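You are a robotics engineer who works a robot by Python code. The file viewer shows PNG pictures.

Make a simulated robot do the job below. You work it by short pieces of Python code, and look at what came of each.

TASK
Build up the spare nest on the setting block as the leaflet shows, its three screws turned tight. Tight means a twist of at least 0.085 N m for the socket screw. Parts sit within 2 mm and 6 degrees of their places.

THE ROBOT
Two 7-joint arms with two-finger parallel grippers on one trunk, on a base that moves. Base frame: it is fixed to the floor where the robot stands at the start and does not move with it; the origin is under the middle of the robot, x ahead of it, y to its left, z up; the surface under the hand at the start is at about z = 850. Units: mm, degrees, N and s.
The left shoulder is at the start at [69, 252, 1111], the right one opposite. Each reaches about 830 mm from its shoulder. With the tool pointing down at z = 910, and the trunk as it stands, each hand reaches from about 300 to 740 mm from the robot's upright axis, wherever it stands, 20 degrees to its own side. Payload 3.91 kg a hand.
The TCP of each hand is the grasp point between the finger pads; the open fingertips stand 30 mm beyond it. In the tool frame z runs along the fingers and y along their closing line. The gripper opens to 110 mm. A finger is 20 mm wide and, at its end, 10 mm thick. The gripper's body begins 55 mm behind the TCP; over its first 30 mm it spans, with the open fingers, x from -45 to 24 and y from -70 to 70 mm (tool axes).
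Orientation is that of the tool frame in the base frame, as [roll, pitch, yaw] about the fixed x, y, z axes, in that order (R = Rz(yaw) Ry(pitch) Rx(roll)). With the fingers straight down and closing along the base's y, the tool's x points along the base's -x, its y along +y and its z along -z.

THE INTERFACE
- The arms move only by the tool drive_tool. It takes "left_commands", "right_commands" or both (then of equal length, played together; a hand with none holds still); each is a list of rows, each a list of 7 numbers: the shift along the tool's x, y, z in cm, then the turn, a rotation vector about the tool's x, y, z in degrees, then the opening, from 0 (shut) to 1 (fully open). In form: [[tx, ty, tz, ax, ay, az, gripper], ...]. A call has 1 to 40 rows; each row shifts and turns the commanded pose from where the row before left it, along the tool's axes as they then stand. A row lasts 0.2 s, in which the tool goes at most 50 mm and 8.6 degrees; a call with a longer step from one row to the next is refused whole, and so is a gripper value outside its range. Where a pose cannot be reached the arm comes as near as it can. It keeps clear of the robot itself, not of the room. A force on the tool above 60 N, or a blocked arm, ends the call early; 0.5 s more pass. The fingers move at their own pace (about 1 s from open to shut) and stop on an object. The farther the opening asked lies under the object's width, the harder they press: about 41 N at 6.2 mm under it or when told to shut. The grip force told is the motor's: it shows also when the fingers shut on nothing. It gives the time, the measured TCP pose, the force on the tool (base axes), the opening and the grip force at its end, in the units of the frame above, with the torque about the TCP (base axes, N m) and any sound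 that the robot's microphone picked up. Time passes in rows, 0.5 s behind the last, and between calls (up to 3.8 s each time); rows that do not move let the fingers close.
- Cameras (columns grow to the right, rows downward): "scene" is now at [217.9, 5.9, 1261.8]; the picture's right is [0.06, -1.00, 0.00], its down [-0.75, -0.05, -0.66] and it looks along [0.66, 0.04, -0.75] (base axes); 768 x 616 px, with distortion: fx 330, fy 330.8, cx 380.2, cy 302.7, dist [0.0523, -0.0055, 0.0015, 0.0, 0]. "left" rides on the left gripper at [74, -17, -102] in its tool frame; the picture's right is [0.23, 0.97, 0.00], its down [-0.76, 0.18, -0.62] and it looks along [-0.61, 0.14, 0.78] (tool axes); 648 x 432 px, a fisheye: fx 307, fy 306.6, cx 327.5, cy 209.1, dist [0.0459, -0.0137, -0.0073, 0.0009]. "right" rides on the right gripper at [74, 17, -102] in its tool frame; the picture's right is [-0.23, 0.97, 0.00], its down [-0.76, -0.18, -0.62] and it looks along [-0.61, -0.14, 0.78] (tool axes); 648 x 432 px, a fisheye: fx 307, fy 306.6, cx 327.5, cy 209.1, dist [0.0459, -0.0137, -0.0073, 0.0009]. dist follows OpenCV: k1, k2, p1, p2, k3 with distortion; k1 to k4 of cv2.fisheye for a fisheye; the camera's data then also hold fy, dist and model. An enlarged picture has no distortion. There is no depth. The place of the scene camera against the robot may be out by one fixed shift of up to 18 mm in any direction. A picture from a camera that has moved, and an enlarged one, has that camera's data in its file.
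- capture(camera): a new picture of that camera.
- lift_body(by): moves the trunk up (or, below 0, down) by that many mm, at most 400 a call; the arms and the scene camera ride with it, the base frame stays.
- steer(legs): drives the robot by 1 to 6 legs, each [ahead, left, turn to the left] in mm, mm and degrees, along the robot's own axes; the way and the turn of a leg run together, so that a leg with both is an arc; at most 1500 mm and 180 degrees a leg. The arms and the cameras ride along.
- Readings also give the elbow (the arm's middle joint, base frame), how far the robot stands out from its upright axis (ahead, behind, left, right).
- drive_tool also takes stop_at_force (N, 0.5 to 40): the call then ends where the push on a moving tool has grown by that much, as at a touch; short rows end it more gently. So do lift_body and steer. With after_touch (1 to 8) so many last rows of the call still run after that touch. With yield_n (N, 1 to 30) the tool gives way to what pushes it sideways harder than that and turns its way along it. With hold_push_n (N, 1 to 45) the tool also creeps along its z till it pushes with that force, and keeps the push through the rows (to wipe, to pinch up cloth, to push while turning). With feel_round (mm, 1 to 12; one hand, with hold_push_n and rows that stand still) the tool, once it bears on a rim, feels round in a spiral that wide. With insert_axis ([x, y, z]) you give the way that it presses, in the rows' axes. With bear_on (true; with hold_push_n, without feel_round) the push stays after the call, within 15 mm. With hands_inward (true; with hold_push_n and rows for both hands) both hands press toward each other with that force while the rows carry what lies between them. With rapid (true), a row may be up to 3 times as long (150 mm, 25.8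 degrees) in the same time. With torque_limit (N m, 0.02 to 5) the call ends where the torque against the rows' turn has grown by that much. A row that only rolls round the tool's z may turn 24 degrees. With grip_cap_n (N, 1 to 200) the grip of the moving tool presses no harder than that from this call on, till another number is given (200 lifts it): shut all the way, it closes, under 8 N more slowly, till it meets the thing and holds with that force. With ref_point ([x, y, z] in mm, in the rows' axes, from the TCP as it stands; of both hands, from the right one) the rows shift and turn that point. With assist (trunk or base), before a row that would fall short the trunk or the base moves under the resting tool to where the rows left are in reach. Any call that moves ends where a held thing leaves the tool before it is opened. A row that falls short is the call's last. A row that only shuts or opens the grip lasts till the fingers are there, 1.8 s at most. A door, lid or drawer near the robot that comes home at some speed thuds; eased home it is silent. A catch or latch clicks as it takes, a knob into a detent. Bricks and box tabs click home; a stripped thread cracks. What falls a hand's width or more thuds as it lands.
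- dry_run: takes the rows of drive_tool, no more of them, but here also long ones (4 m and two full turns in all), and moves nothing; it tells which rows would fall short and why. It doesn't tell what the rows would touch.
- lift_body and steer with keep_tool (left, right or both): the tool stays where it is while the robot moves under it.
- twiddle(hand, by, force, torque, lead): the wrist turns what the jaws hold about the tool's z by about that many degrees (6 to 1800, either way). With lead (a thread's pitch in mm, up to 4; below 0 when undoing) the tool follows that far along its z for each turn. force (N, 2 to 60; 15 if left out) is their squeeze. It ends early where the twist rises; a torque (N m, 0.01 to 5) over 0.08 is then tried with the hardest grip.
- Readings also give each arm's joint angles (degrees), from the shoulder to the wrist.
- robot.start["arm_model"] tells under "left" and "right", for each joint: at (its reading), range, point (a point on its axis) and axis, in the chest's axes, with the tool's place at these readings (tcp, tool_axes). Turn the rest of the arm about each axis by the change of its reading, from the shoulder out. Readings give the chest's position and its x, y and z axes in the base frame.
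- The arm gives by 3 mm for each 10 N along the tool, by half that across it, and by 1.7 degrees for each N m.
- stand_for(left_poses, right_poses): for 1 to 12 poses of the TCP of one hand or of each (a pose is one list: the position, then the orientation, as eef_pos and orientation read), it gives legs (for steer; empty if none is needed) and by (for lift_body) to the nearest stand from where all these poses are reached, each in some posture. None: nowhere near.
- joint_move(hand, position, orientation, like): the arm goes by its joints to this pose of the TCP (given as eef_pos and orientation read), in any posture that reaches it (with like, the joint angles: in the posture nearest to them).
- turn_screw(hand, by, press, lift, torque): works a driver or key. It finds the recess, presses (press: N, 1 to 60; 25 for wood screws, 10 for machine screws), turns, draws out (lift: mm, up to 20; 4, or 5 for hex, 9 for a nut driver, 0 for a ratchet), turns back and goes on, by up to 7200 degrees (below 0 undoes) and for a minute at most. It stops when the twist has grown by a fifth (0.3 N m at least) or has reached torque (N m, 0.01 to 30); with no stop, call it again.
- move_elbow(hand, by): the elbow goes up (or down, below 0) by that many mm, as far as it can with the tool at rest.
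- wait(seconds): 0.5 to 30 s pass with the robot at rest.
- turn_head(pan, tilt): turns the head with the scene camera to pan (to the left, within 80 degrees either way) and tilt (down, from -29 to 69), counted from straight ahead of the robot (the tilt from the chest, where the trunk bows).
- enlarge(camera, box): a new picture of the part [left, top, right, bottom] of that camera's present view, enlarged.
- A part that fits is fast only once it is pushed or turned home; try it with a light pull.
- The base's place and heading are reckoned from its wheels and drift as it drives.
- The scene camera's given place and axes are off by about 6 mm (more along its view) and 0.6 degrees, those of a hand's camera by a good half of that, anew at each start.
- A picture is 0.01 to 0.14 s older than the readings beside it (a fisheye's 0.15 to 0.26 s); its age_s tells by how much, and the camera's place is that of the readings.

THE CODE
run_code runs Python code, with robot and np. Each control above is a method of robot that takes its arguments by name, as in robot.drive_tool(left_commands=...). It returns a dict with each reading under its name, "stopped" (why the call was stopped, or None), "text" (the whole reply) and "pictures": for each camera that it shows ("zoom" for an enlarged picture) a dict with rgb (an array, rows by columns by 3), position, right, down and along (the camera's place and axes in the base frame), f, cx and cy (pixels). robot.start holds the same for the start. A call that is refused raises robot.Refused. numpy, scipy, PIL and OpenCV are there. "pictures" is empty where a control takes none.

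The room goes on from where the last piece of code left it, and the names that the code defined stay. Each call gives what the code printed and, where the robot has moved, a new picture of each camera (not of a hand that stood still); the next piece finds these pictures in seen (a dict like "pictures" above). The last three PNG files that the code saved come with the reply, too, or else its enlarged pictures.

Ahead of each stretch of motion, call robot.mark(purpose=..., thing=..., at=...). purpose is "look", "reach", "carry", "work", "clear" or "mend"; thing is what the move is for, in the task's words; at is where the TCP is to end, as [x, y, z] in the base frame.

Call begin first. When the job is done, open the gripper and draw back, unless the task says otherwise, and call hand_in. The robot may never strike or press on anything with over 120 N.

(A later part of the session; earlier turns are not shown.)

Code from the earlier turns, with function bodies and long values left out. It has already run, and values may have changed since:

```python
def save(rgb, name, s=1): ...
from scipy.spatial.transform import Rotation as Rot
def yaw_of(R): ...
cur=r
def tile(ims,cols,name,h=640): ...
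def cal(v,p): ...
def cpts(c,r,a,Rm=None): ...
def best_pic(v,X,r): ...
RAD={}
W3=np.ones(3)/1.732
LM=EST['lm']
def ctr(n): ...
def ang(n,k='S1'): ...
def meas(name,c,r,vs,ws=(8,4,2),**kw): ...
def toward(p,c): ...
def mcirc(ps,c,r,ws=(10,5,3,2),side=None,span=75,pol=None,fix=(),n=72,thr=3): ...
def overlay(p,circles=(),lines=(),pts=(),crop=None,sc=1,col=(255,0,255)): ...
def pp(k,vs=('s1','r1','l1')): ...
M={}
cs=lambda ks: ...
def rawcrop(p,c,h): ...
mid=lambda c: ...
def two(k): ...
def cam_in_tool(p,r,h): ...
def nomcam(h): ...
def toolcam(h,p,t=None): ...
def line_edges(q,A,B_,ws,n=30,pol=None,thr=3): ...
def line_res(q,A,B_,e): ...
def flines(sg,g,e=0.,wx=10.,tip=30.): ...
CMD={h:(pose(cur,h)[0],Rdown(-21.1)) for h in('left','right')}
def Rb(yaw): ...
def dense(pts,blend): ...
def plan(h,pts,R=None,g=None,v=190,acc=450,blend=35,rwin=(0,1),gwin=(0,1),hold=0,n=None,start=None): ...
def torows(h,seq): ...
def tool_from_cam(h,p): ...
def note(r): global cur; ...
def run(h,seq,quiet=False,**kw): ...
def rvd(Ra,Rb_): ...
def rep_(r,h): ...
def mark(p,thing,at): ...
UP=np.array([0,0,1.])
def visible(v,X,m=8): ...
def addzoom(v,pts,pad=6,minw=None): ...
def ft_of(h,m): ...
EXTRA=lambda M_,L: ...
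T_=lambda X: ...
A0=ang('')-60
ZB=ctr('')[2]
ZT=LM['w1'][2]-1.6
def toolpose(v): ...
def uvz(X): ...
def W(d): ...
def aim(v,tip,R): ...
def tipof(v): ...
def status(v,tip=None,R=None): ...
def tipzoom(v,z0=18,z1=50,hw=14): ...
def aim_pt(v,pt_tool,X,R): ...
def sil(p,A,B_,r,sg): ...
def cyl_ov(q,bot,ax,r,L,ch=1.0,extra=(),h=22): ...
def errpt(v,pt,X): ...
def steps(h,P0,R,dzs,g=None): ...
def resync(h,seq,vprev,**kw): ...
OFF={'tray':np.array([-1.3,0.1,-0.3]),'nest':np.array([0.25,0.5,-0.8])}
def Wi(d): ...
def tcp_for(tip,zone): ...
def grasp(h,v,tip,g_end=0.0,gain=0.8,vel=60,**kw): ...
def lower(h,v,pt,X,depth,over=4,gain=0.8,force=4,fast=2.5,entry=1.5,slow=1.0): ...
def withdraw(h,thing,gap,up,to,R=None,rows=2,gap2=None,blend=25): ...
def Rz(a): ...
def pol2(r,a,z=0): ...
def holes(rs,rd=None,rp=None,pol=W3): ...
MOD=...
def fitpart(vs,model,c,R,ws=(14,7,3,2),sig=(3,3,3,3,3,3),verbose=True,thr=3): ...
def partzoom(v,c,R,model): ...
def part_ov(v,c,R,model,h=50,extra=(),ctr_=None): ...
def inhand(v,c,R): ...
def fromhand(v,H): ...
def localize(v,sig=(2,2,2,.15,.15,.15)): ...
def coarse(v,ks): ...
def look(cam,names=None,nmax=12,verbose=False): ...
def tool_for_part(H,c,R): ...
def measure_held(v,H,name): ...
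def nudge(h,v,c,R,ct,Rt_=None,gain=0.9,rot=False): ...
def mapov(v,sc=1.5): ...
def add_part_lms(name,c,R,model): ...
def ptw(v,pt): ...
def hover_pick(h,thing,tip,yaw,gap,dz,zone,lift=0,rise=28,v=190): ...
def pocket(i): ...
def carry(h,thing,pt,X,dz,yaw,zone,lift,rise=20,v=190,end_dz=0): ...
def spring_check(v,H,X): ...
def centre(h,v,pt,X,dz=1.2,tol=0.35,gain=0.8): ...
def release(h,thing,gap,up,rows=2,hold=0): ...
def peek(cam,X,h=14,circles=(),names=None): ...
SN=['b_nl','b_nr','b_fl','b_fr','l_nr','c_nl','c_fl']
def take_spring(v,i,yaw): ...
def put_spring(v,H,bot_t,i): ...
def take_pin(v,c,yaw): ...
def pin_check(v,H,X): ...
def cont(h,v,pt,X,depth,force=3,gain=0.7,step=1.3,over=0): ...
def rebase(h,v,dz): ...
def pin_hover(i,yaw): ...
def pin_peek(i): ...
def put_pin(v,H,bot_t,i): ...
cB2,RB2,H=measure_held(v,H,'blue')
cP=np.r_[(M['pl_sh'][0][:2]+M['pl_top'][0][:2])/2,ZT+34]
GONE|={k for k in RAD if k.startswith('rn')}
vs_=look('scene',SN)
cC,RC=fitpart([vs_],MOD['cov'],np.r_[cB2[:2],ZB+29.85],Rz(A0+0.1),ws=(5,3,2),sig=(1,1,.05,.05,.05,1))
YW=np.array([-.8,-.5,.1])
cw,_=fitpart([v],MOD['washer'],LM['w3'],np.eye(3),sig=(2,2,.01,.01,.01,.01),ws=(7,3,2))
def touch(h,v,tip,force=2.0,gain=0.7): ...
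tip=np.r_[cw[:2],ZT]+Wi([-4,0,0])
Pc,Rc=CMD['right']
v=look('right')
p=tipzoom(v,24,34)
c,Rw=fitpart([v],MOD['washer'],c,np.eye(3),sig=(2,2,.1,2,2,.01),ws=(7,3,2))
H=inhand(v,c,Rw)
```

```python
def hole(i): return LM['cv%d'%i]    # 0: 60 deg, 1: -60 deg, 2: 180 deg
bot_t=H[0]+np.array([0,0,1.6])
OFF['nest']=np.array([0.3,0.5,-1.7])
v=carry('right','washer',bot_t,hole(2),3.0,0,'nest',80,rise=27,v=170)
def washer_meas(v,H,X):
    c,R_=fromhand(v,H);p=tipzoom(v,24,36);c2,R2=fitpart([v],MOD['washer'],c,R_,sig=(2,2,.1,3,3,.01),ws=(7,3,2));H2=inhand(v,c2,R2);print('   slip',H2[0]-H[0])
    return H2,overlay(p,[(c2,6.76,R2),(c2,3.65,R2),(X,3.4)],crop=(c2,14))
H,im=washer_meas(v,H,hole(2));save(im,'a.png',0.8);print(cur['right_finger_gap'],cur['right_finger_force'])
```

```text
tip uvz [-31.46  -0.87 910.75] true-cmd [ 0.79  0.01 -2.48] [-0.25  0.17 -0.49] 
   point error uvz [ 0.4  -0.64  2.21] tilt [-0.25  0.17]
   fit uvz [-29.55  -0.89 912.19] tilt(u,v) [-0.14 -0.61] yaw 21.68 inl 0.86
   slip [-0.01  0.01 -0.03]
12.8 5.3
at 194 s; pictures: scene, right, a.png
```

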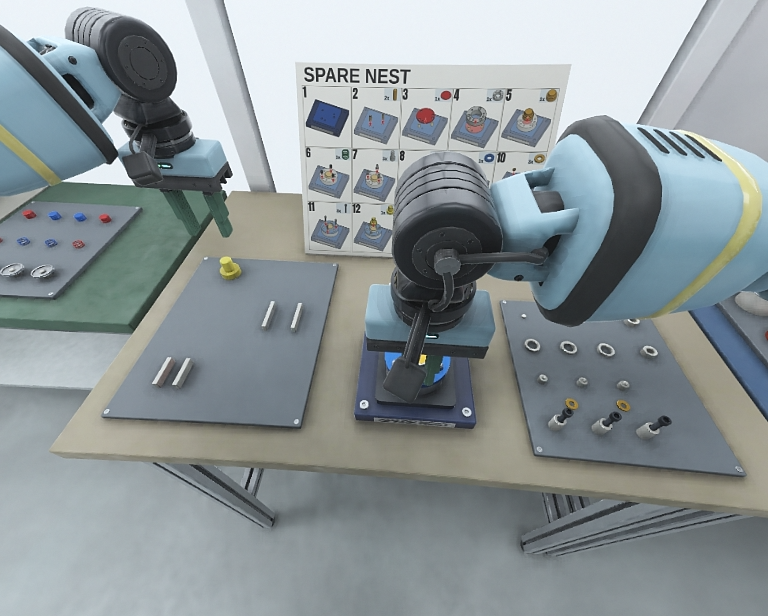

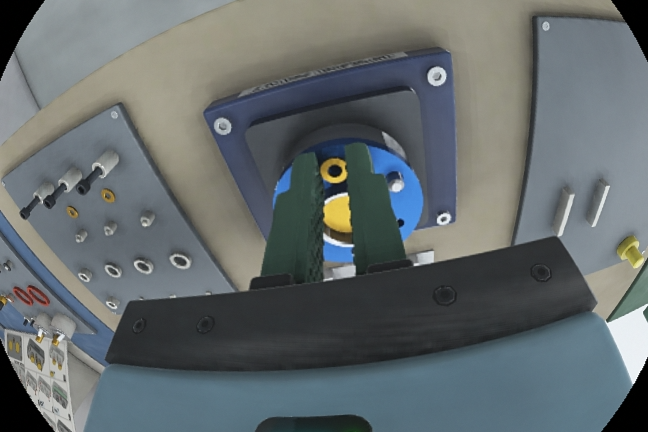

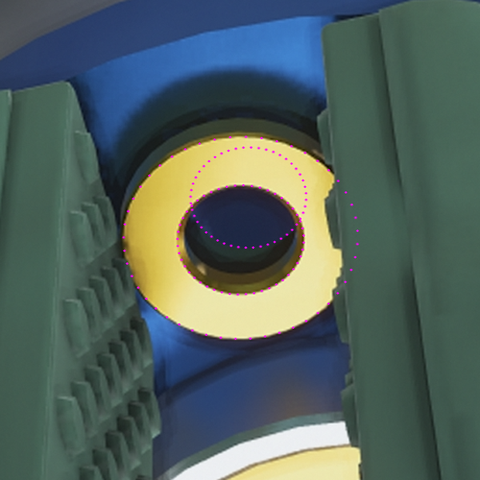

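```python
def set_washer(v,H,i):
    bot_t=H[0]+np.array([0,0,1.6]);X=hole(i)
    v=centre('right',v,bot_t,X,dz=1.0,tol=0.3,gain=0.7)
    d=X-ptw(v,bot_t);Pc,Rc=CMD['right'];P=Pc+np.r_[d[:2]*0.5,0]
    seq=steps('right',P,Rc,[0.3]+[0.5]*10)
    r=robot.drive_tool(right_commands=torows('right',seq),stop_at_force=1.5);note(r);print((r['stopped'] or 'no')[:30],r['right_contact_force'])
    assert r['stopped']
    v=resync('right',seq,v);H,im=washer_meas(v,H,X);e=errpt(v,H[0]+np.array([0,0,1.6]),X);return v,H,im,e
v,H,im,e=set_washer(v,H,2);save(im,'a.png',0.8)
```

```text
tip uvz [-31.48  -0.91 909.32] true-cmd [ 1.04 -0.47 -2.68] [-0.26  0.13 -0.48] 
   point error uvz [ 0.39 -0.67  0.8 ] tilt [-0.26  0.13]
   tip uvz [-31.52   0.07 909.3 ] true-cmd [ 1.26  0.04 -2.7 ] [-0.26  0.14 -0.49] 
   point error uvz [0.34 0.31 0.79] tilt [-0.26  0.14]
stopped in row 4 (right hand): [0.3, -0.6, 0.3]
   tip uvz [-31.54   0.13 908.74] true-cmd [ 1.4   0.24 -2.7 ] [-0.24  0.11 -0.48] 
   fit uvz [-29.61   0.11 910.2 ] tilt(u,v) [-0.19 -0.65] yaw 21.69 inl 0.85
   slip [-0.03  0.   -0.02]
   point error uvz [0.35 0.36 0.25] tilt [-0.24  0.11]
at 196 s; pictures: scene, a.png
```

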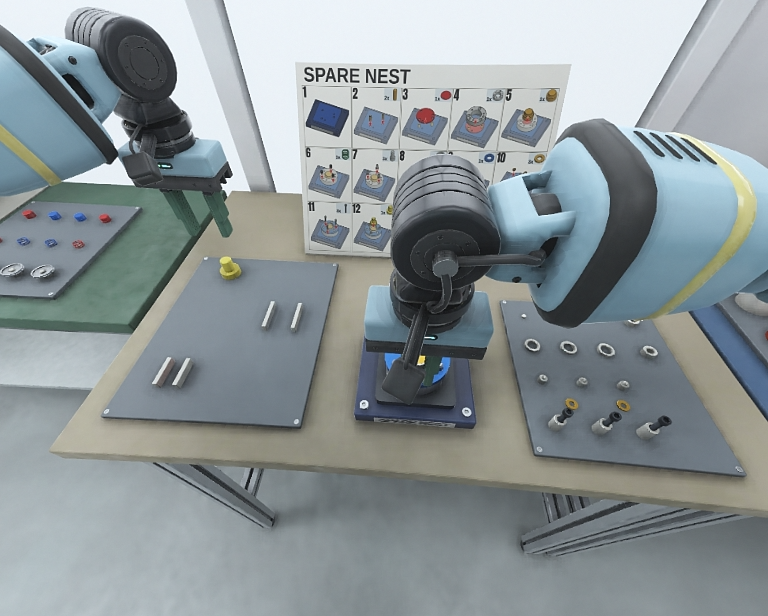

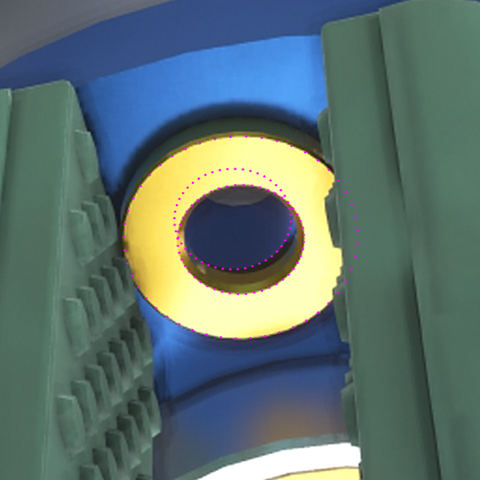

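```python
release('right','washer',20,20);GONE.add('cv2')
OFF['tray']=np.array([-1.5,-0.3,-2.3])
def washer_pick(k,x,yaw):
    ex=Rb(yaw)[:,0]
    tip=np.r_[LM[k][:2],ZT]-ex*x
    v=hover_pick('right','washer',tip,yaw,24,9,'tray',lift=10,rise=62)
    tipzoom(v,30,45);cw,_=fitpart([v],MOD['washer'],LM[k],np.eye(3),sig=(2,2,.01,.01,.01,.01),ws=(7,3,2))
    assert np.linalg.norm(cw-LM[k])<0.8
    v=touch('right',v,np.r_[cw[:2],ZT]-ex*x);assert abs(tipof(v)[2]-ZT)<0.6
    Pc,Rc=CMD['right'];GONE.add(k)
    run('right',[(Pc,Rc,0.0)]*3,grip_cap_n=7.5)
    v=look('right');p=tipzoom(v,24,34);c,Rw=fitpart([v],MOD['washer'],cw,np.eye(3),sig=(2,2,.1,2,2,.01),ws=(20,10,3,2));H=inhand(v,c,Rw);print(H[0])
    return v,H,overlay(p,[(c,6.76,Rw),(c,3.65,Rw)],crop=(c,14))
def washer_peek(i):
    v_=look('scene',SN);X=hole(i)+UP*1.7;p=cal(v_,addzoom(v_,cpts(X,12,np.arange(8)*np.pi/4),minw=50))
    c,R_=fitpart([v_],MOD['washer'],X,np.eye(3),sig=(2,2,.02,.02,.02,.01),ws=(7,3,2),verbose=False);print('washer',i,'off hole',W(c-X))
    return overlay(p,[(c,6.76),(hole(i),3.4)],crop=(X,12))
v,H,im=washer_pick('w1',4,15)
tile([washer_peek(2),im],2,'a.png',450)
```

```text
tip uvz [ -21.13 -198.99  865.53] true-cmd [-1.5  -0.81 -2.52] [-0.24  0.2  -0.45] ('ERR', array([-0.11, -0.63,  8.78]), array([-0.24,  0.2 , -0.45]))
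   fit uvz [ -24.77 -199.44  858.34] tilt(u,v) [ 0. -0.] yaw 21.7 inl 0.87
stopped: stopped in row 9 (right hand): the force F [-0.2, 0.0, 1.2]
   tip uvz [ -21.07 -197.83  856.87] true-cmd [-1.65 -0.08 -2.52] [-0.19  0.12 -0.49] 
   tip err [-0.17  0.58  0.13]
t 204.5 stopped None
  right [497.7, -105.4, 887.7] [-179.9, -0.1, 172.9] F [-0.6, 0.1, -0.6] T [-0.02, -0.02, -0.02] gap 12.8 gf 8.4 q [113.4, 53.9, -89.8, 122.4, -95.0, 88.3, -125.4]
   left_mean force [0.09, -0.41, -0.05]
   right_mean force [0.0, -0.1, 0.06]
   read-cmd [-4.24 -0.53 -1.69] [-0.09  0.11 -0.4 ]
   fit uvz [ -25.02 -198.78  858.38] tilt(u,v) [ 0.05 -0.66] yaw 21.71 inl 0.77
[ 4.05  0.02 28.52]
washer 2 off hole [0.37 1.18 0.  ]
at 205 s; pictures: scene, right, a.png
```

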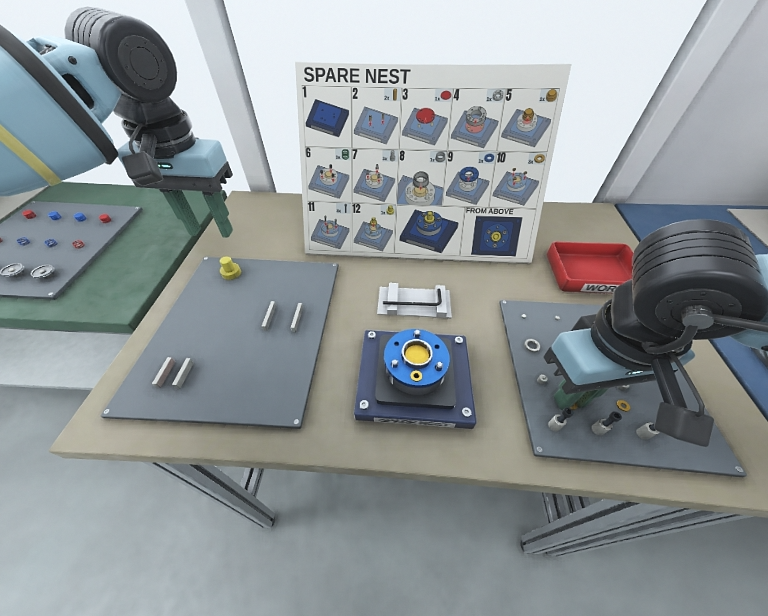

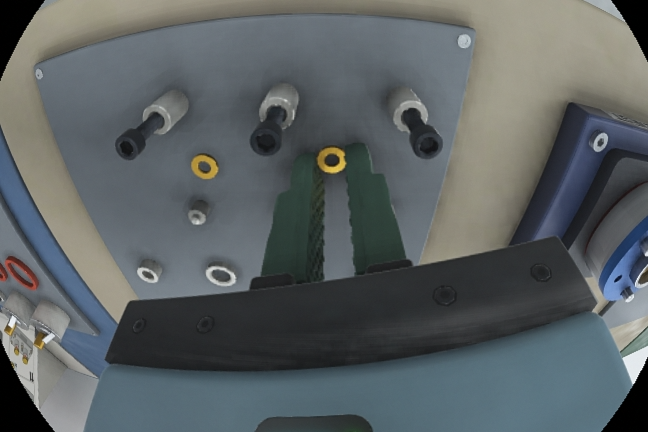

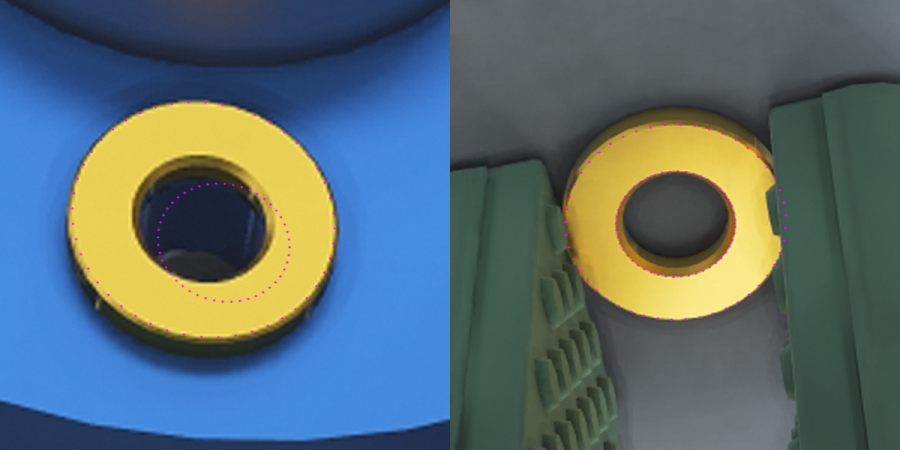

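```python
OFF['nest']=np.array([0.9,0.3,-2.4])
v=carry('right','washer',H[0]+np.array([0,0,1.6]),hole(0),3.0,45,'nest',80,rise=30,v=170)
H,im=washer_meas(v,H,hole(0));save(im,'a.png',0.7)
def set_washer(v,H,i):
    bot_t=H[0]+np.array([0,0,1.6]);X=hole(i)
    e=W(ptw(v,bot_t)-X)
    if np.hypot(*e[:2])>0.7: v=nudge('right',v,ptw(v,bot_t),None,X+UP*1.2,gain=0.8);errpt(v,bot_t,X)
    d=X-ptw(v,bot_t);Pc,Rc=CMD['right'];P=Pc+np.r_[d[:2]*0.7,0]
    seq=steps('right',P,Rc,[0.3]+[1.0]*max(int(-d[2]-1.3),0)+[0.5]*10)
    r=robot.drive_tool(right_commands=torows('right',seq),stop_at_force=1.5);note(r);print((r['stopped'] or 'no')[:30],r['right_contact_force'])
    assert r['stopped']
    v=resync('right',seq,v);H,im=washer_meas(v,H,X);e=errpt(v,H[0]+np.array([0,0,1.6]),X);return v,H,im,e
assert 12<cur['right_finger_gap']<14
v,H,im,e=set_washer(v,H,0);save(im,'a.png',0.7)
```

```text
tip uvz [ 18.27  28.32 910.84] true-cmd [ 1.44  0.03 -3.02] [-0.19  0.22 -0.53] 
   point error uvz [ 0.39 -0.34  2.4 ] tilt [-0.19  0.22]
   fit uvz [ 15.36  25.51 912.36] tilt(u,v) [ 0.48 -0.18] yaw 51.67 inl 0.87
   slip [ 0.    0.01 -0.02]
stopped in row 5 (right hand): [-0.8, 0.7, 0.1]
   tip uvz [ 18.49  28.13 908.71] true-cmd [ 1.93 -0.37 -3.02] [-0.22  0.24 -0.59] 
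   fit uvz [ 15.6   25.29 910.27] tilt(u,v) [ 0.22 -0.22] yaw 51.62 inl 0.88
   slip [ 0.01 -0.04 -0.03]
   point error uvz [ 0.62 -0.56  0.34] tilt [-0.22  0.24]
at 209 s; pictures: scene, right, a.png
```

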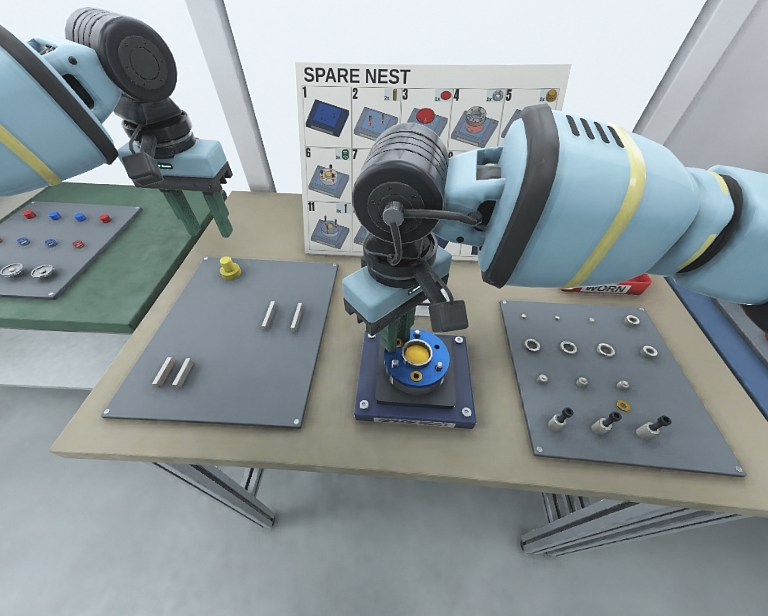

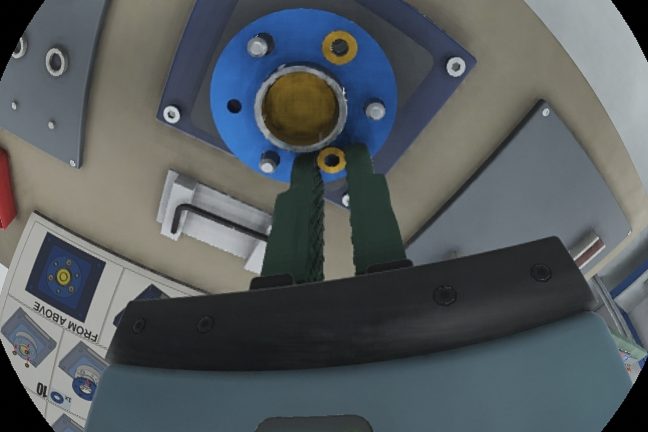

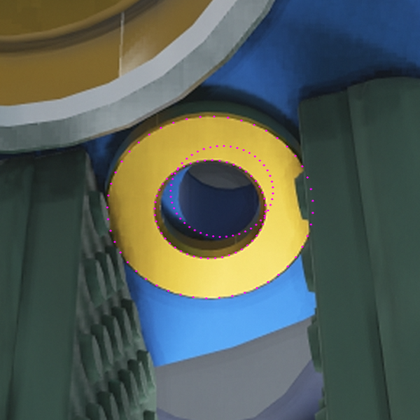

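```python
release('right','washer',20,22);GONE.add('cv0')
OFF['tray']=np.array([-2.0,-0.4,-2.7])
v,H,im=washer_pick('w2',4,-10)
tile([washer_peek(0),im],2,'a.png',400)
```

```text
tip uvz [ -17.61 -262.67  867.5 ] true-cmd [-1.97 -0.65 -0.94] [-0.01  0.29 -0.29] ('ERR', array([-0.12, -0.26, 10.76]), array([-0.01,  0.29, -0.29]))
   fit uvz [ -21.31 -261.8   858.34] tilt(u,v) [-0. -0.] yaw 21.7 inl 0.68
stopped: stopped in row 9 (right hand): the force F [0.3, 0.1, 0.3]
   tip uvz [ -17.4  -262.18  856.89] true-cmd [-1.92 -0.29 -0.94] [-0.    0.31 -0.27] 
   tip err [-0.03  0.31  0.14]
t 217.6 stopped None
  right [478.3, -167.9, 889.1] [-179.9, -0.3, 148.1] F [0.6, -0.6, -0.5] T [-0.01, 0.02, 0.0] gap 12.8 gf 8.6 q [110.1, 63.4, -86.6, 121.1, -95.3, 88.5, -111.6]
   left_mean force [-0.02, -0.07, -0.19]
   right_mean force [-0.13, 0.05, 0.03]
   read-cmd [-3.64 -1.84  1.27] [ 0.07  0.31 -0.2 ]
   fit uvz [ -21.22 -261.46  858.37] tilt(u,v) [-0.71 -1.04] yaw 21.71 inl 0.63
[ 3.95 -0.02 28.57]
washer 0 off hole [ 0.49 -0.56  0.  ]
at 218 s; pictures: scene, right, a.png
```

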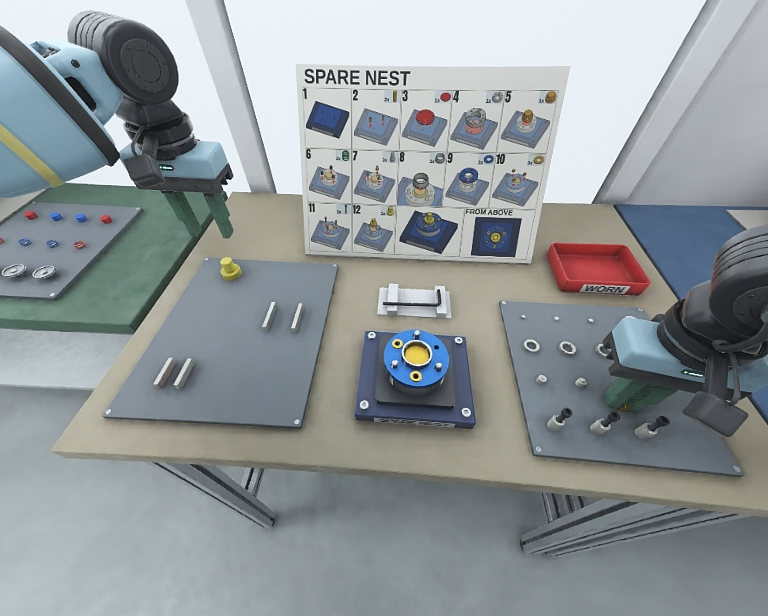

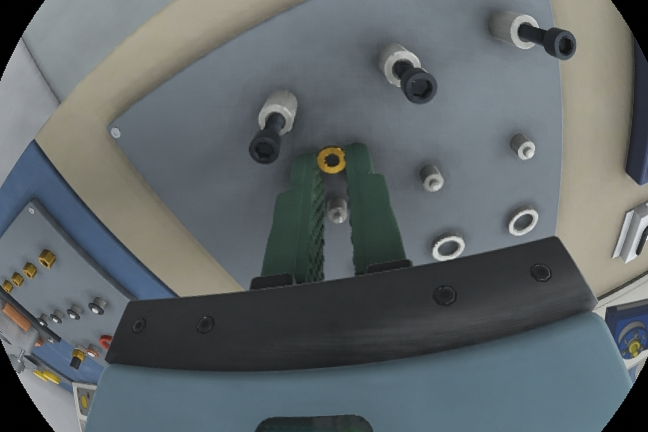

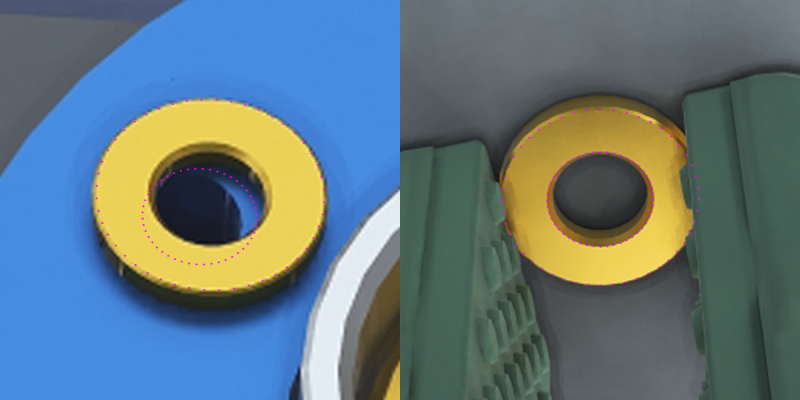

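```python
OFF['nest']=np.array([0.9,0.0,-1.2])
v=carry('right','washer',H[0]+np.array([0,0,1.6]),hole(1),3.5,-45,'nest',80,rise=26,v=170)
H,im=washer_meas(v,H,hole(1));save(im,'a.png',0.7)
assert 12<cur['right_finger_gap']<14
v,H,im,e=set_washer(v,H,1);save(im,'a.png',0.7)
```

```text
tip uvz [ 17.39 -29.81 911.69] true-cmd [ 0.35 -0.68 -1.51] [-0.43 -0.06 -0.48] 
   point error uvz [-0.5  -0.89  3.17] tilt [-0.43 -0.06]
   fit uvz [ 14.56 -26.92 913.12] tilt(u,v) [-4.15 -2.92] yaw -13.42 inl 0.37
   slip [ 0.09  0.02 -0.02]
   tip uvz [ 18.54 -29.41 909.75] true-cmd [ 1.08 -0.92 -1.46] [-0.45 -0.02 -0.4 ] 
   point error uvz [ 0.6  -0.41  1.25] tilt [-0.45 -0.02]
stopped in row 4 (right hand): [-0.5, 0.6, 0.2]
   tip uvz [ 17.34 -28.65 908.85] true-cmd [ 0.34 -0.48 -1.46] [-0.39  0.06 -0.41] 
   fit uvz [ 14.5  -25.75 910.29] tilt(u,v) [-3.41 -3.11] yaw -13.4 inl 0.38
   slip [ 0.01 -0.   -0.01]
   point error uvz [-0.61  0.36  0.36] tilt [-0.39  0.06]
at 223 s; pictures: scene, right, a.png
```

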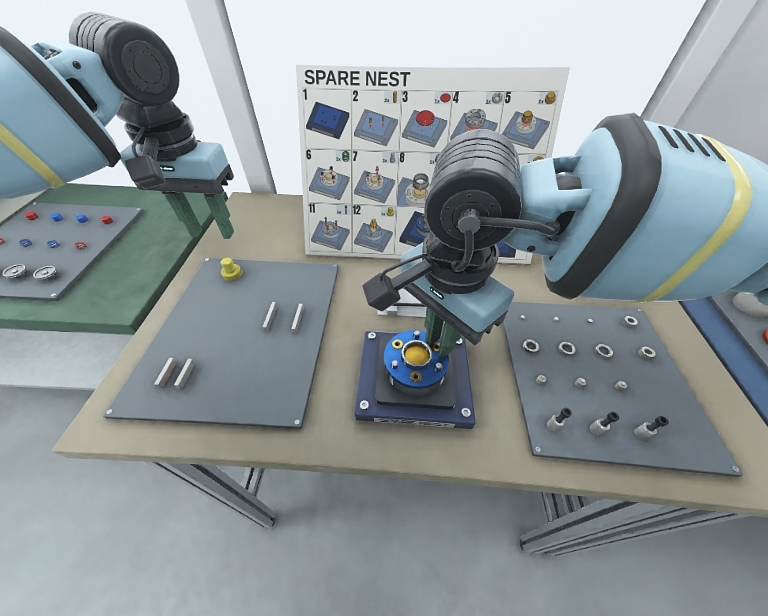

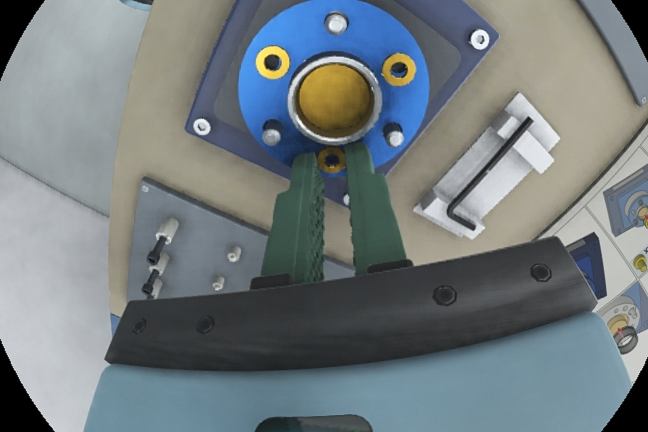

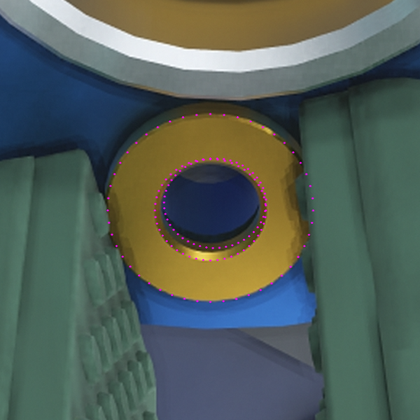

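```python
release('right','washer',20,22);GONE.add('cv1')
SCR=[np.r_[M[k][0][:2],M[k][0][2]+0.15] for k in('scr1','scr2','scr3')];print([uvz(s_) for s_ in SCR],SCR[0][2]-ZT)
OFF['tray']=np.array([-1.5,-0.4,-1.3])
MOD['screw']=[(np.array([0,0,-0.25]),4.9,W3,(180,70))]
def screw_hover(i,yaw):
    v=hover_pick('right','screw',SCR[i]-UP*4.2,yaw,26,12,'tray',lift=8,rise=28)
    p=tipzoom(v,30,75);c,_=fitpart([v],MOD['screw'],SCR[i],np.eye(3),sig=(2,2,.01,.01,.01,.01),ws=(7,3,2));print(W(c-SCR[i]))
    return v,c,overlay(p,[(c-UP*.25,4.9),(c-UP*6,5),(LM['scr%d_h'%(i+1)],6.6)],crop=(c-UP*15,14))
v,c,im=screw_hover(0,-45)
tile([washer_peek(1),im],2,'a.png',500)
```

```text
[array([ -55.16, -170.07,  900.13]), array([ -55.09, -220.16,  900.24]), array([ -54.95, -270.25,  900.22])] 43.38445052818122
   tip uvz [ -55.63 -169.72  908.3 ] true-cmd [-2.01  0.04 -0.93] [-0.17 -0.06 -0.33] ('ERR', array([-0.47,  0.35, 12.37]), array([-0.17, -0.06, -0.33]))
   fit uvz [ -55.   -170.09  900.13] tilt(u,v) [-0. -0.] yaw 21.7 inl 0.85
[ 0.15 -0.02 -0.  ]
washer 1 off hole [0.02 0.31 0.  ]
at 226 s; pictures: scene, right, a.png
```

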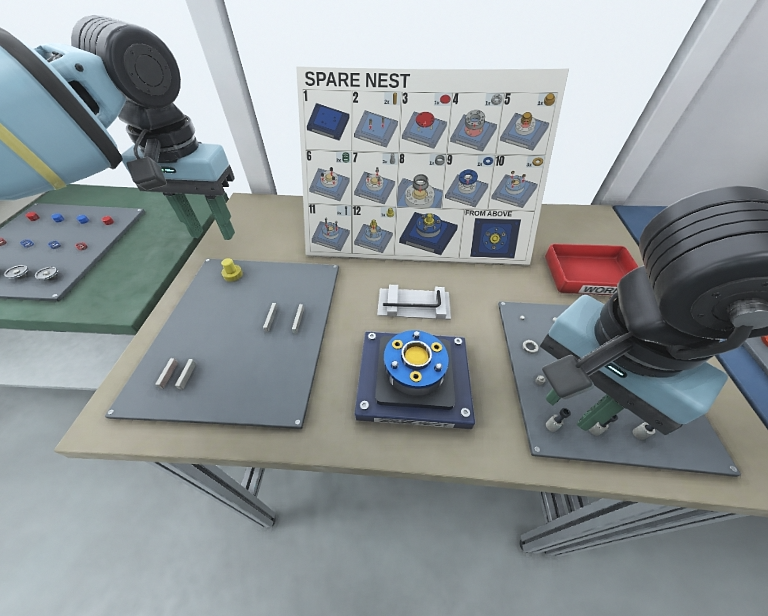

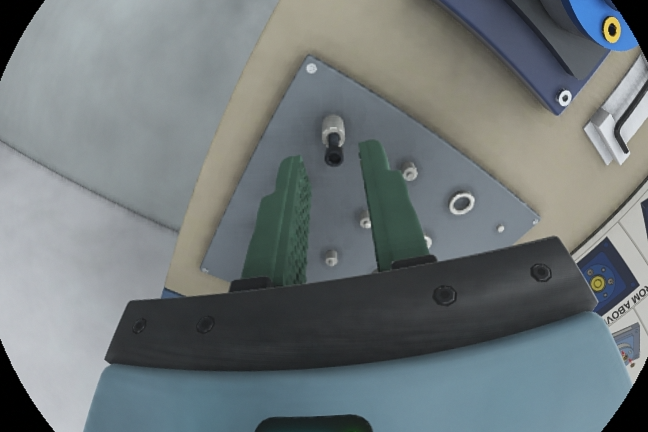

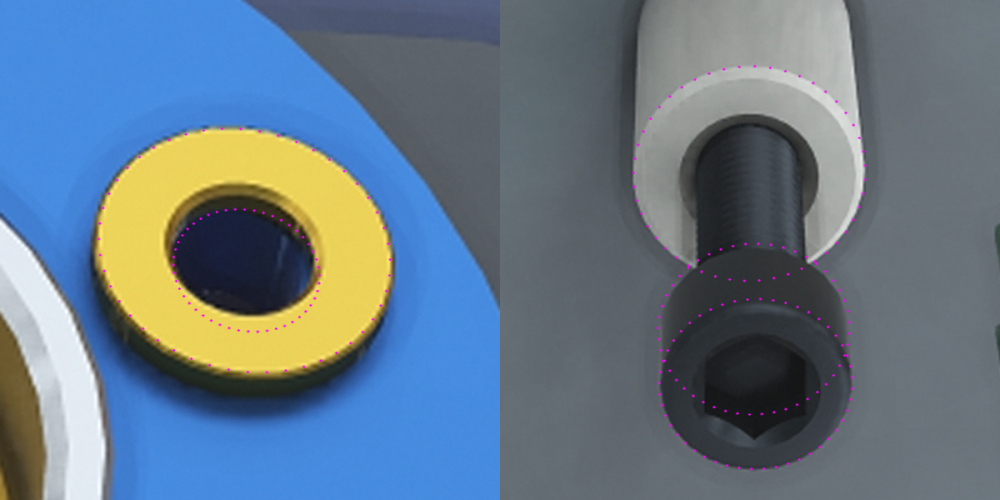

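```python
LS=43.4
def take_screw(v,c,yaw):
    tip=c-UP*4.2
    v=grasp('right',v,tip,grip_cap_n=200);status(v,tip,Rb(yaw))
    assert 7.5<cur['right_finger_gap']<10.5
    H=inhand(v,c,np.eye(3));print(H[0]);H=(H[0]*[1,0,1]+[0,-0.05,0],H[1]);return v,H,H[0]+np.array([0,0,LS])
def carry_screw(pt,X,yaw,rise=22,dz=4.5,lift=80):
    h='right';Pc,Rc=CMD[h];R=Rb(yaw);P=np.array(X)+UP*dz-R@np.array(pt)-Wi(OFF['nest'])
    mark('carry','socket screw',P-UP*(dz+31.6))
    seq=[(Pc+UP*z,Rc,0.0) for z in(3,9,16,24)]
    seq+=plan(h,[Pc+UP*lift,P+UP*rise,P],R,blend=24,v=170,acc=400,hold=2,rwin=(.15,.9),start=(Pc+UP*24,Rc))
    run(h,seq,quiet=True);v_=look(h);status(v_);errpt(v_,pt,X);return v_
def screw_ov(v,top,bot,X,p=None,h=26):
    ax=(top-bot)/np.linalg.norm(top-bot)
    p=p or cal(v,addzoom(v,[top+UP*3,bot-UP*5]+list(cpts(bot,9,np.arange(4)*np.pi/2))+list(cpts(top,7,np.arange(4)*np.pi/2)),pad=3,minw=50))
    return overlay(p,[(top-ax*.25,4.9),(bot+ax*0.6,3.0),(X,3.65)],lines=[sil(p,bot+ax*.6,top-ax*6,3.0,s_) for s_ in(1,-1)],crop=((top+bot)/2,h))
v,H,bot_t=take_screw(v,c,-45)
WT=[hole(0)+UP*1.7+Wi([0.49,-0.56,0]),hole(1)+UP*1.7+Wi([0.02,0.31,0]),hole(2)+UP*1.7+Wi([0.37,1.18,0])]
v=carry_screw(bot_t,WT[1],-60)
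vs_=look('scene',SN)
tile([screw_ov(v,ptw(v,H[0]),ptw(v,bot_t),WT[1],h=18),screw_ov(vs_,ptw(v,H[0]),ptw(v,bot_t),WT[1],h=22)],2,'a.png',700)
```

```text
t 227.8 stopped None
  right [477.7, -67.1, 926.9] [-179.9, 0.3, 112.9] F [0.1, 0.1, 0.2] T [0.0, -0.01, -0.01] gap 8.4 gf 41.5 q [113.0, 51.2, -84.0, 129.1, -91.7, 93.7, -56.5]
   left_mean force [0.48, 0.11, 0.07]
   right_mean force [0.29, 0.12, 0.34]
   read-cmd [-3.08 -0.45  0.04] [-0.32 -0.03 -0.4 ]
   tip uvz [ -54.79 -169.75  895.32] true-cmd [-1.65  0.31 -1.54] [-0.19 -0.03 -0.38] ('ERR', array([ 0.21,  0.34, -0.61]), array([-0.19, -0.03, -0.38]))
[-0.1  -0.39 25.19]
   tip uvz [ 15.12 -25.87 953.02] true-cmd [ 0.94 -0.05 -1.3 ] [-0.22  0.07 -0.61] 
   point error uvz [-0.05 -0.31  4.4 ] tilt [-0.22  0.07]
at 231 s; pictures: scene, right, a.png
```

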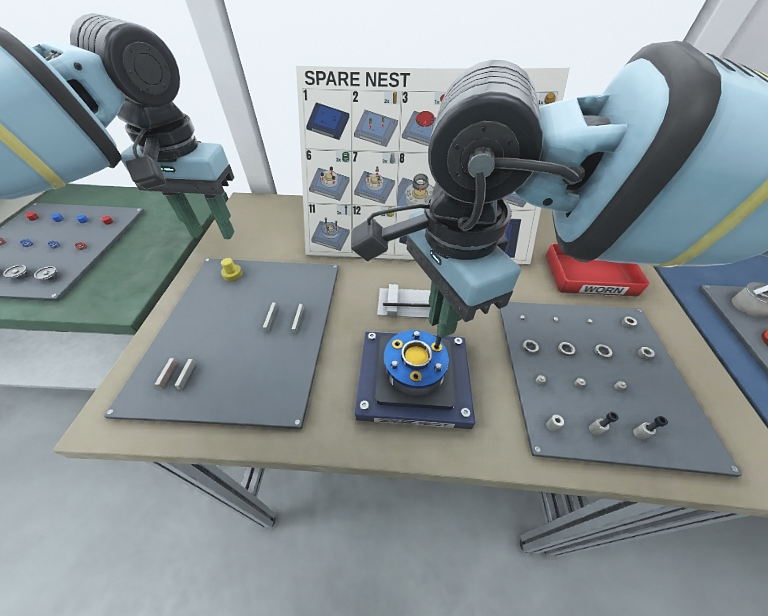

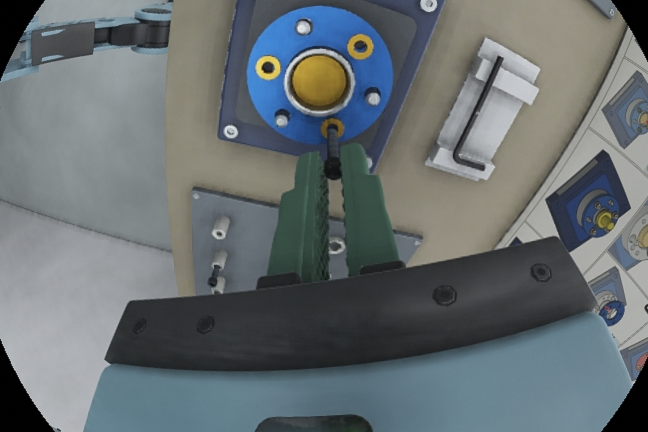

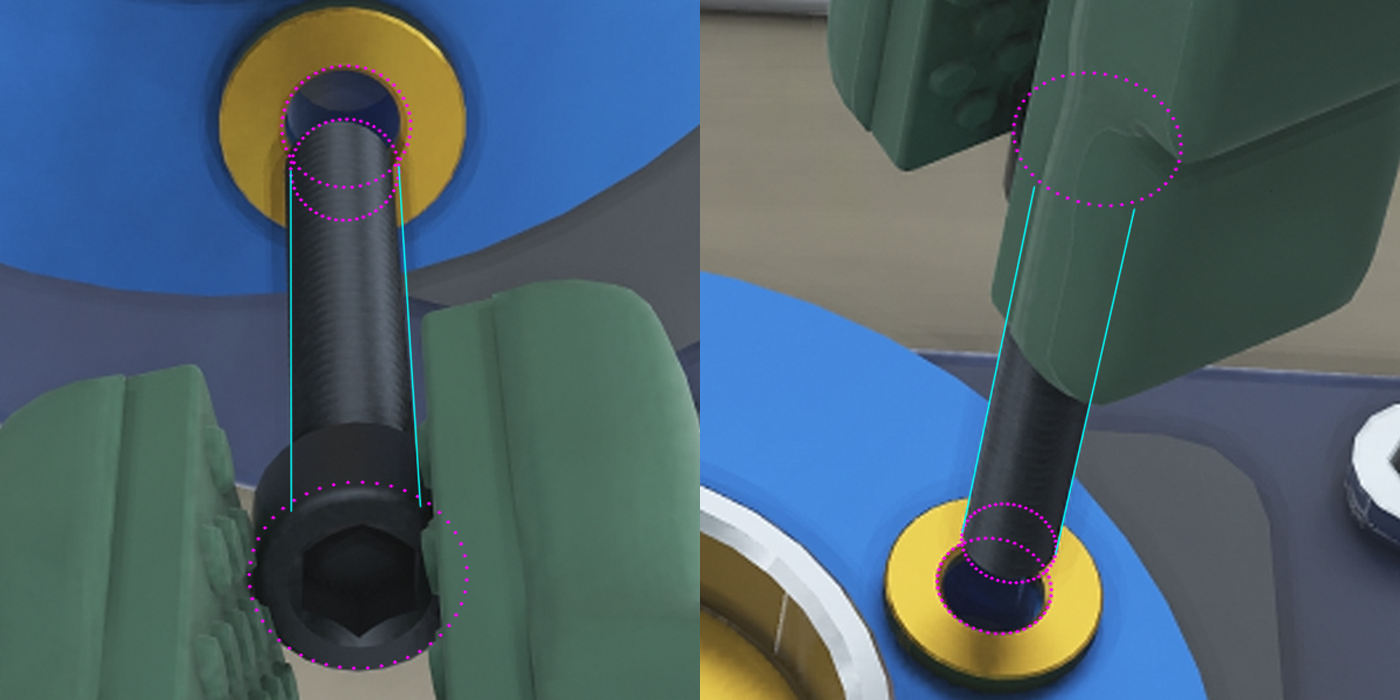

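```python
def sink(v,pt,X,force=4,gain=0.6):
    h='right';d=np.array(X)-ptw(v,pt);Pc,Rc=CMD[h];P=Pc+np.r_[d[:2]*gain,0];z=ptw(v,pt)[2]-ZB;dz=[]
    while z>-4:
        s_=1.0 if (27.5<z<33.2 or z<5) else 2.0 if z<=27.5 else min(2.0,max(z-33.0,0.6))
        dz.append(s_);z-=s_
    seq=steps(h,P,Rc,dz)
    r=robot.drive_tool(right_commands=torows(h,seq),stop_at_force=force);note(r)
    print('stopped:',(r['stopped'] or 'no')[:40],'F',r[h+'_contact_force'],'gap',r[h+'_finger_gap'],[(k,r[k]) for k in r if 'sound' in k])
    if r['stopped']: v2=resync(h,seq,v)
    else: CMD[h]=(seq[-1][0].copy(),Rc);v2=look(h);status(v2)
    errpt(v2,pt,np.r_[X[:2],ZB]);return v2
AX=[np.r_[(hole(i)[:2]+LM[k][:2])/2,ZB+31.6] for i,k in enumerate(('S1','S2','S3'))]
v=sink(v,bot_t,AX[1])
top=ptw(v,H[0]);p=tipzoom(v,20,42);save(overlay(p,[(top-UP*.25,4.9),(AX[1],6.76)],crop=(top-UP*5,14)),'a.png',0.8)
```

```text
stopped: stopped in row 27 (right hand): the forc F [-0.2, 0.3, 0.5] gap 8.4 []
   tip uvz [ 14.92 -25.86 916.2 ] true-cmd [ 0.76 -0.07 -1.3 ] [-0.26  0.07 -0.59] 
   point error uvz [-0.17 -0.1  -0.9 ] tilt [-0.26  0.07]
at 237 s; pictures: scene, right, a.png
```

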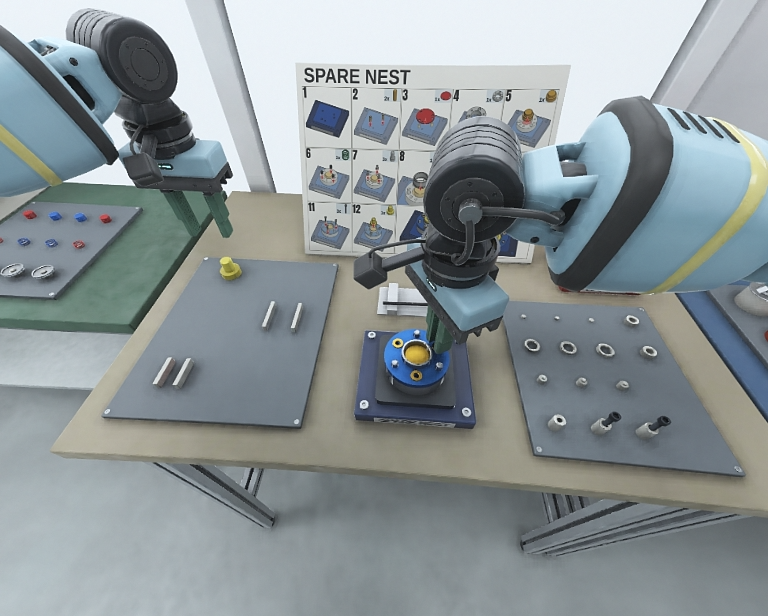

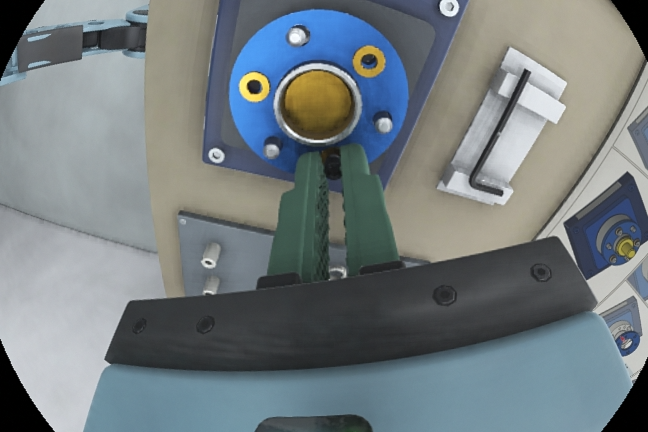

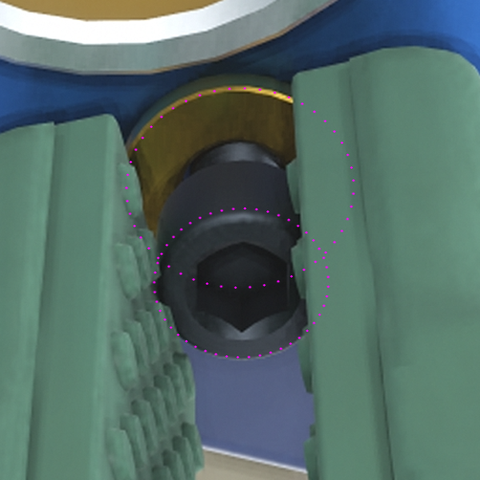

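```python
def torows(h,seq):
    P,R=CMD[h];rows=[]
    for P2,R2,g in seq:
        x=np.r_[R.T@(P2-P)/10,np.degrees(Rot.from_matrix(R.T@R2).as_rotvec()),np.clip(g,0,1)];x[np.abs(x)<1e-7]=0
        rows.append([float(a) for a in x]);P,R=P2,R2
    return rows
def roll(P,R,deg,g,mx=23.9):
    n=int(np.ceil(abs(deg)/mx));return [(P,R@Rz(deg*(i+1)/n),g) for i in range(n)]
GO,GS=15/110,7/110
def yawW(R): return (yaw_of(R)-A0+180)%360-180
Pc,Rc=CMD['right'];tz=tipof(v)[2]-ZB
P=Pc+UP*(39.3-tz)
mark('work','socket screw',P)
seq=[(Pc,Rc,GO),(P,Rc,GO),(P,Rc,GO)]+roll(P,Rc,-110,GO);R=seq[-1][1];seq+=[(P,R,GO)]*2
run('right',seq)
v=look('right');status(v);print('tips',tipof(v)[2]-ZB,'off axis',W(tipof(v)-AX[1])[:2])
def head_ov(v,i,h_top,h=14):
    top=np.r_[AX[i][:2],ZB+h_top];p=cal(v,addzoom(v,cpts(top-UP*4,12,np.arange(8)*np.pi/4),minw=50));return overlay(p,[(top-UP*.25,4.9),(AX[i],6.76)],crop=(top-UP*4,h))
save(head_ov(v,1,42.5),'a.png',0.8)
```

```text
t 239.7 stopped None
  right [595.6, 42.1, 949.2] [179.9, -0.2, -151.6] F [0.3, 0.1, -0.6] T [0.02, 0.01, 0.0] gap 14.7 gf 0.0 q [118.6, 22.9, -85.1, 103.8, -89.0, 94.8, -148.4]
   left_mean force [0.12, 0.06, 0.06]
   right_mean force [-0.17, 0.15, 0.15]
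   read-cmd [-1.14 -0.41  0.08] [-0.01  0.22  0.1 ]
   tip uvz [ 14.83 -25.83 918.02] true-cmd [ 0.68 -0.07 -1.1 ] [-0.2   0.09 -0.93] 
tips 39.501068092617174 off axis [-0.22  0.22]
at 240 s; pictures: scene, right, a.png
```

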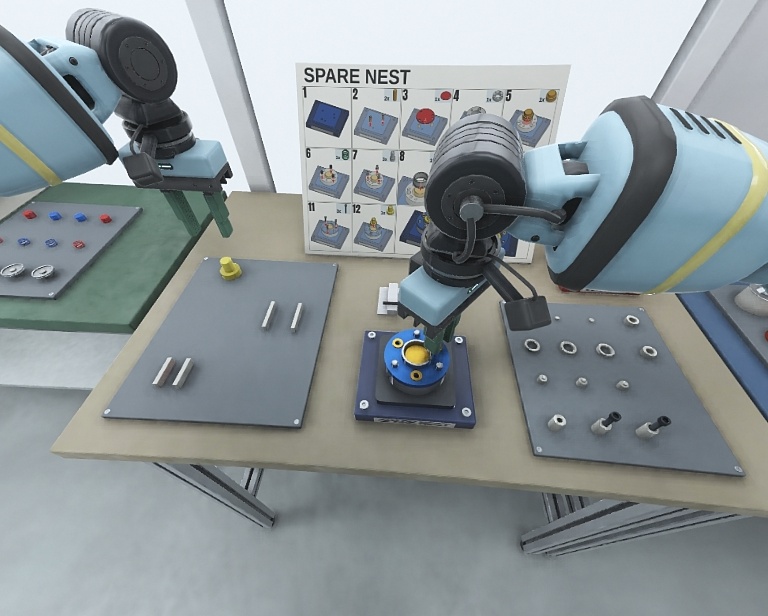

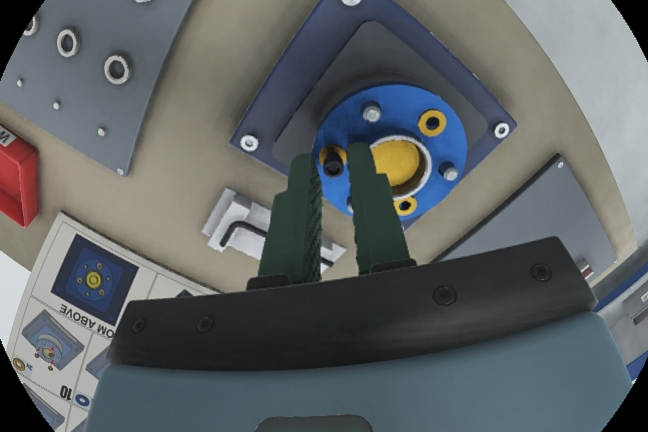

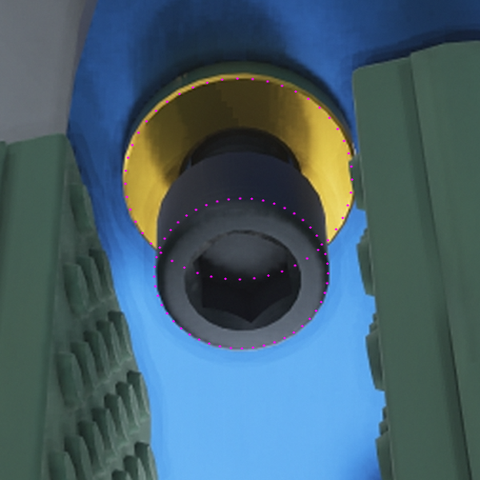

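```python
Pc,Rc=CMD['right'];P=Pc-UP*0.9
seq=[(Pc,Rc,GS),(P,Rc,GS)]+roll(P,Rc,285,GS);R=seq[-1][1];seq+=[(P,R,GS)]*2
print(robot.dry_run(right_commands=torows('right',seq))['text'])
r=run('right',seq,torque_limit=0.15)
v=look('right');status(v);print('tips',tipof(v)[2]-ZB,'off axis',W(tipof(v)-AX[1])[:2])
save(head_ov(v,1,tipof(v)[2]-ZB+3.0),'a.png',0.8)
```

```text
every row is in reach
t 243.3 stopped None
  right [595.6, 41.7, 947.7] [179.7, -0.2, -77.2] F [0.3, -0.1, 0.1] T [-0.02, -0.03, 0.05] gap 8.3 gf 5.5 q [120.4, 22.9, -87.7, 103.7, -87.7, 92.9, 137.0]
   left_mean force [0.06, 0.11, 0.27]
   right_mean force [0.15, 0.08, 0.4]
   read-cmd [-1.14 -0.81 -0.52] [-0.26  0.25 -0.5 ]
   tip uvz [ 14.94 -25.87 917.29] true-cmd [ 0.76 -0.05 -0.93] [-0.32  0.04 -0.42] 
tips 38.77127873197742 off axis [-0.11  0.18]
at 243 s; pictures: scene, right, a.png
```

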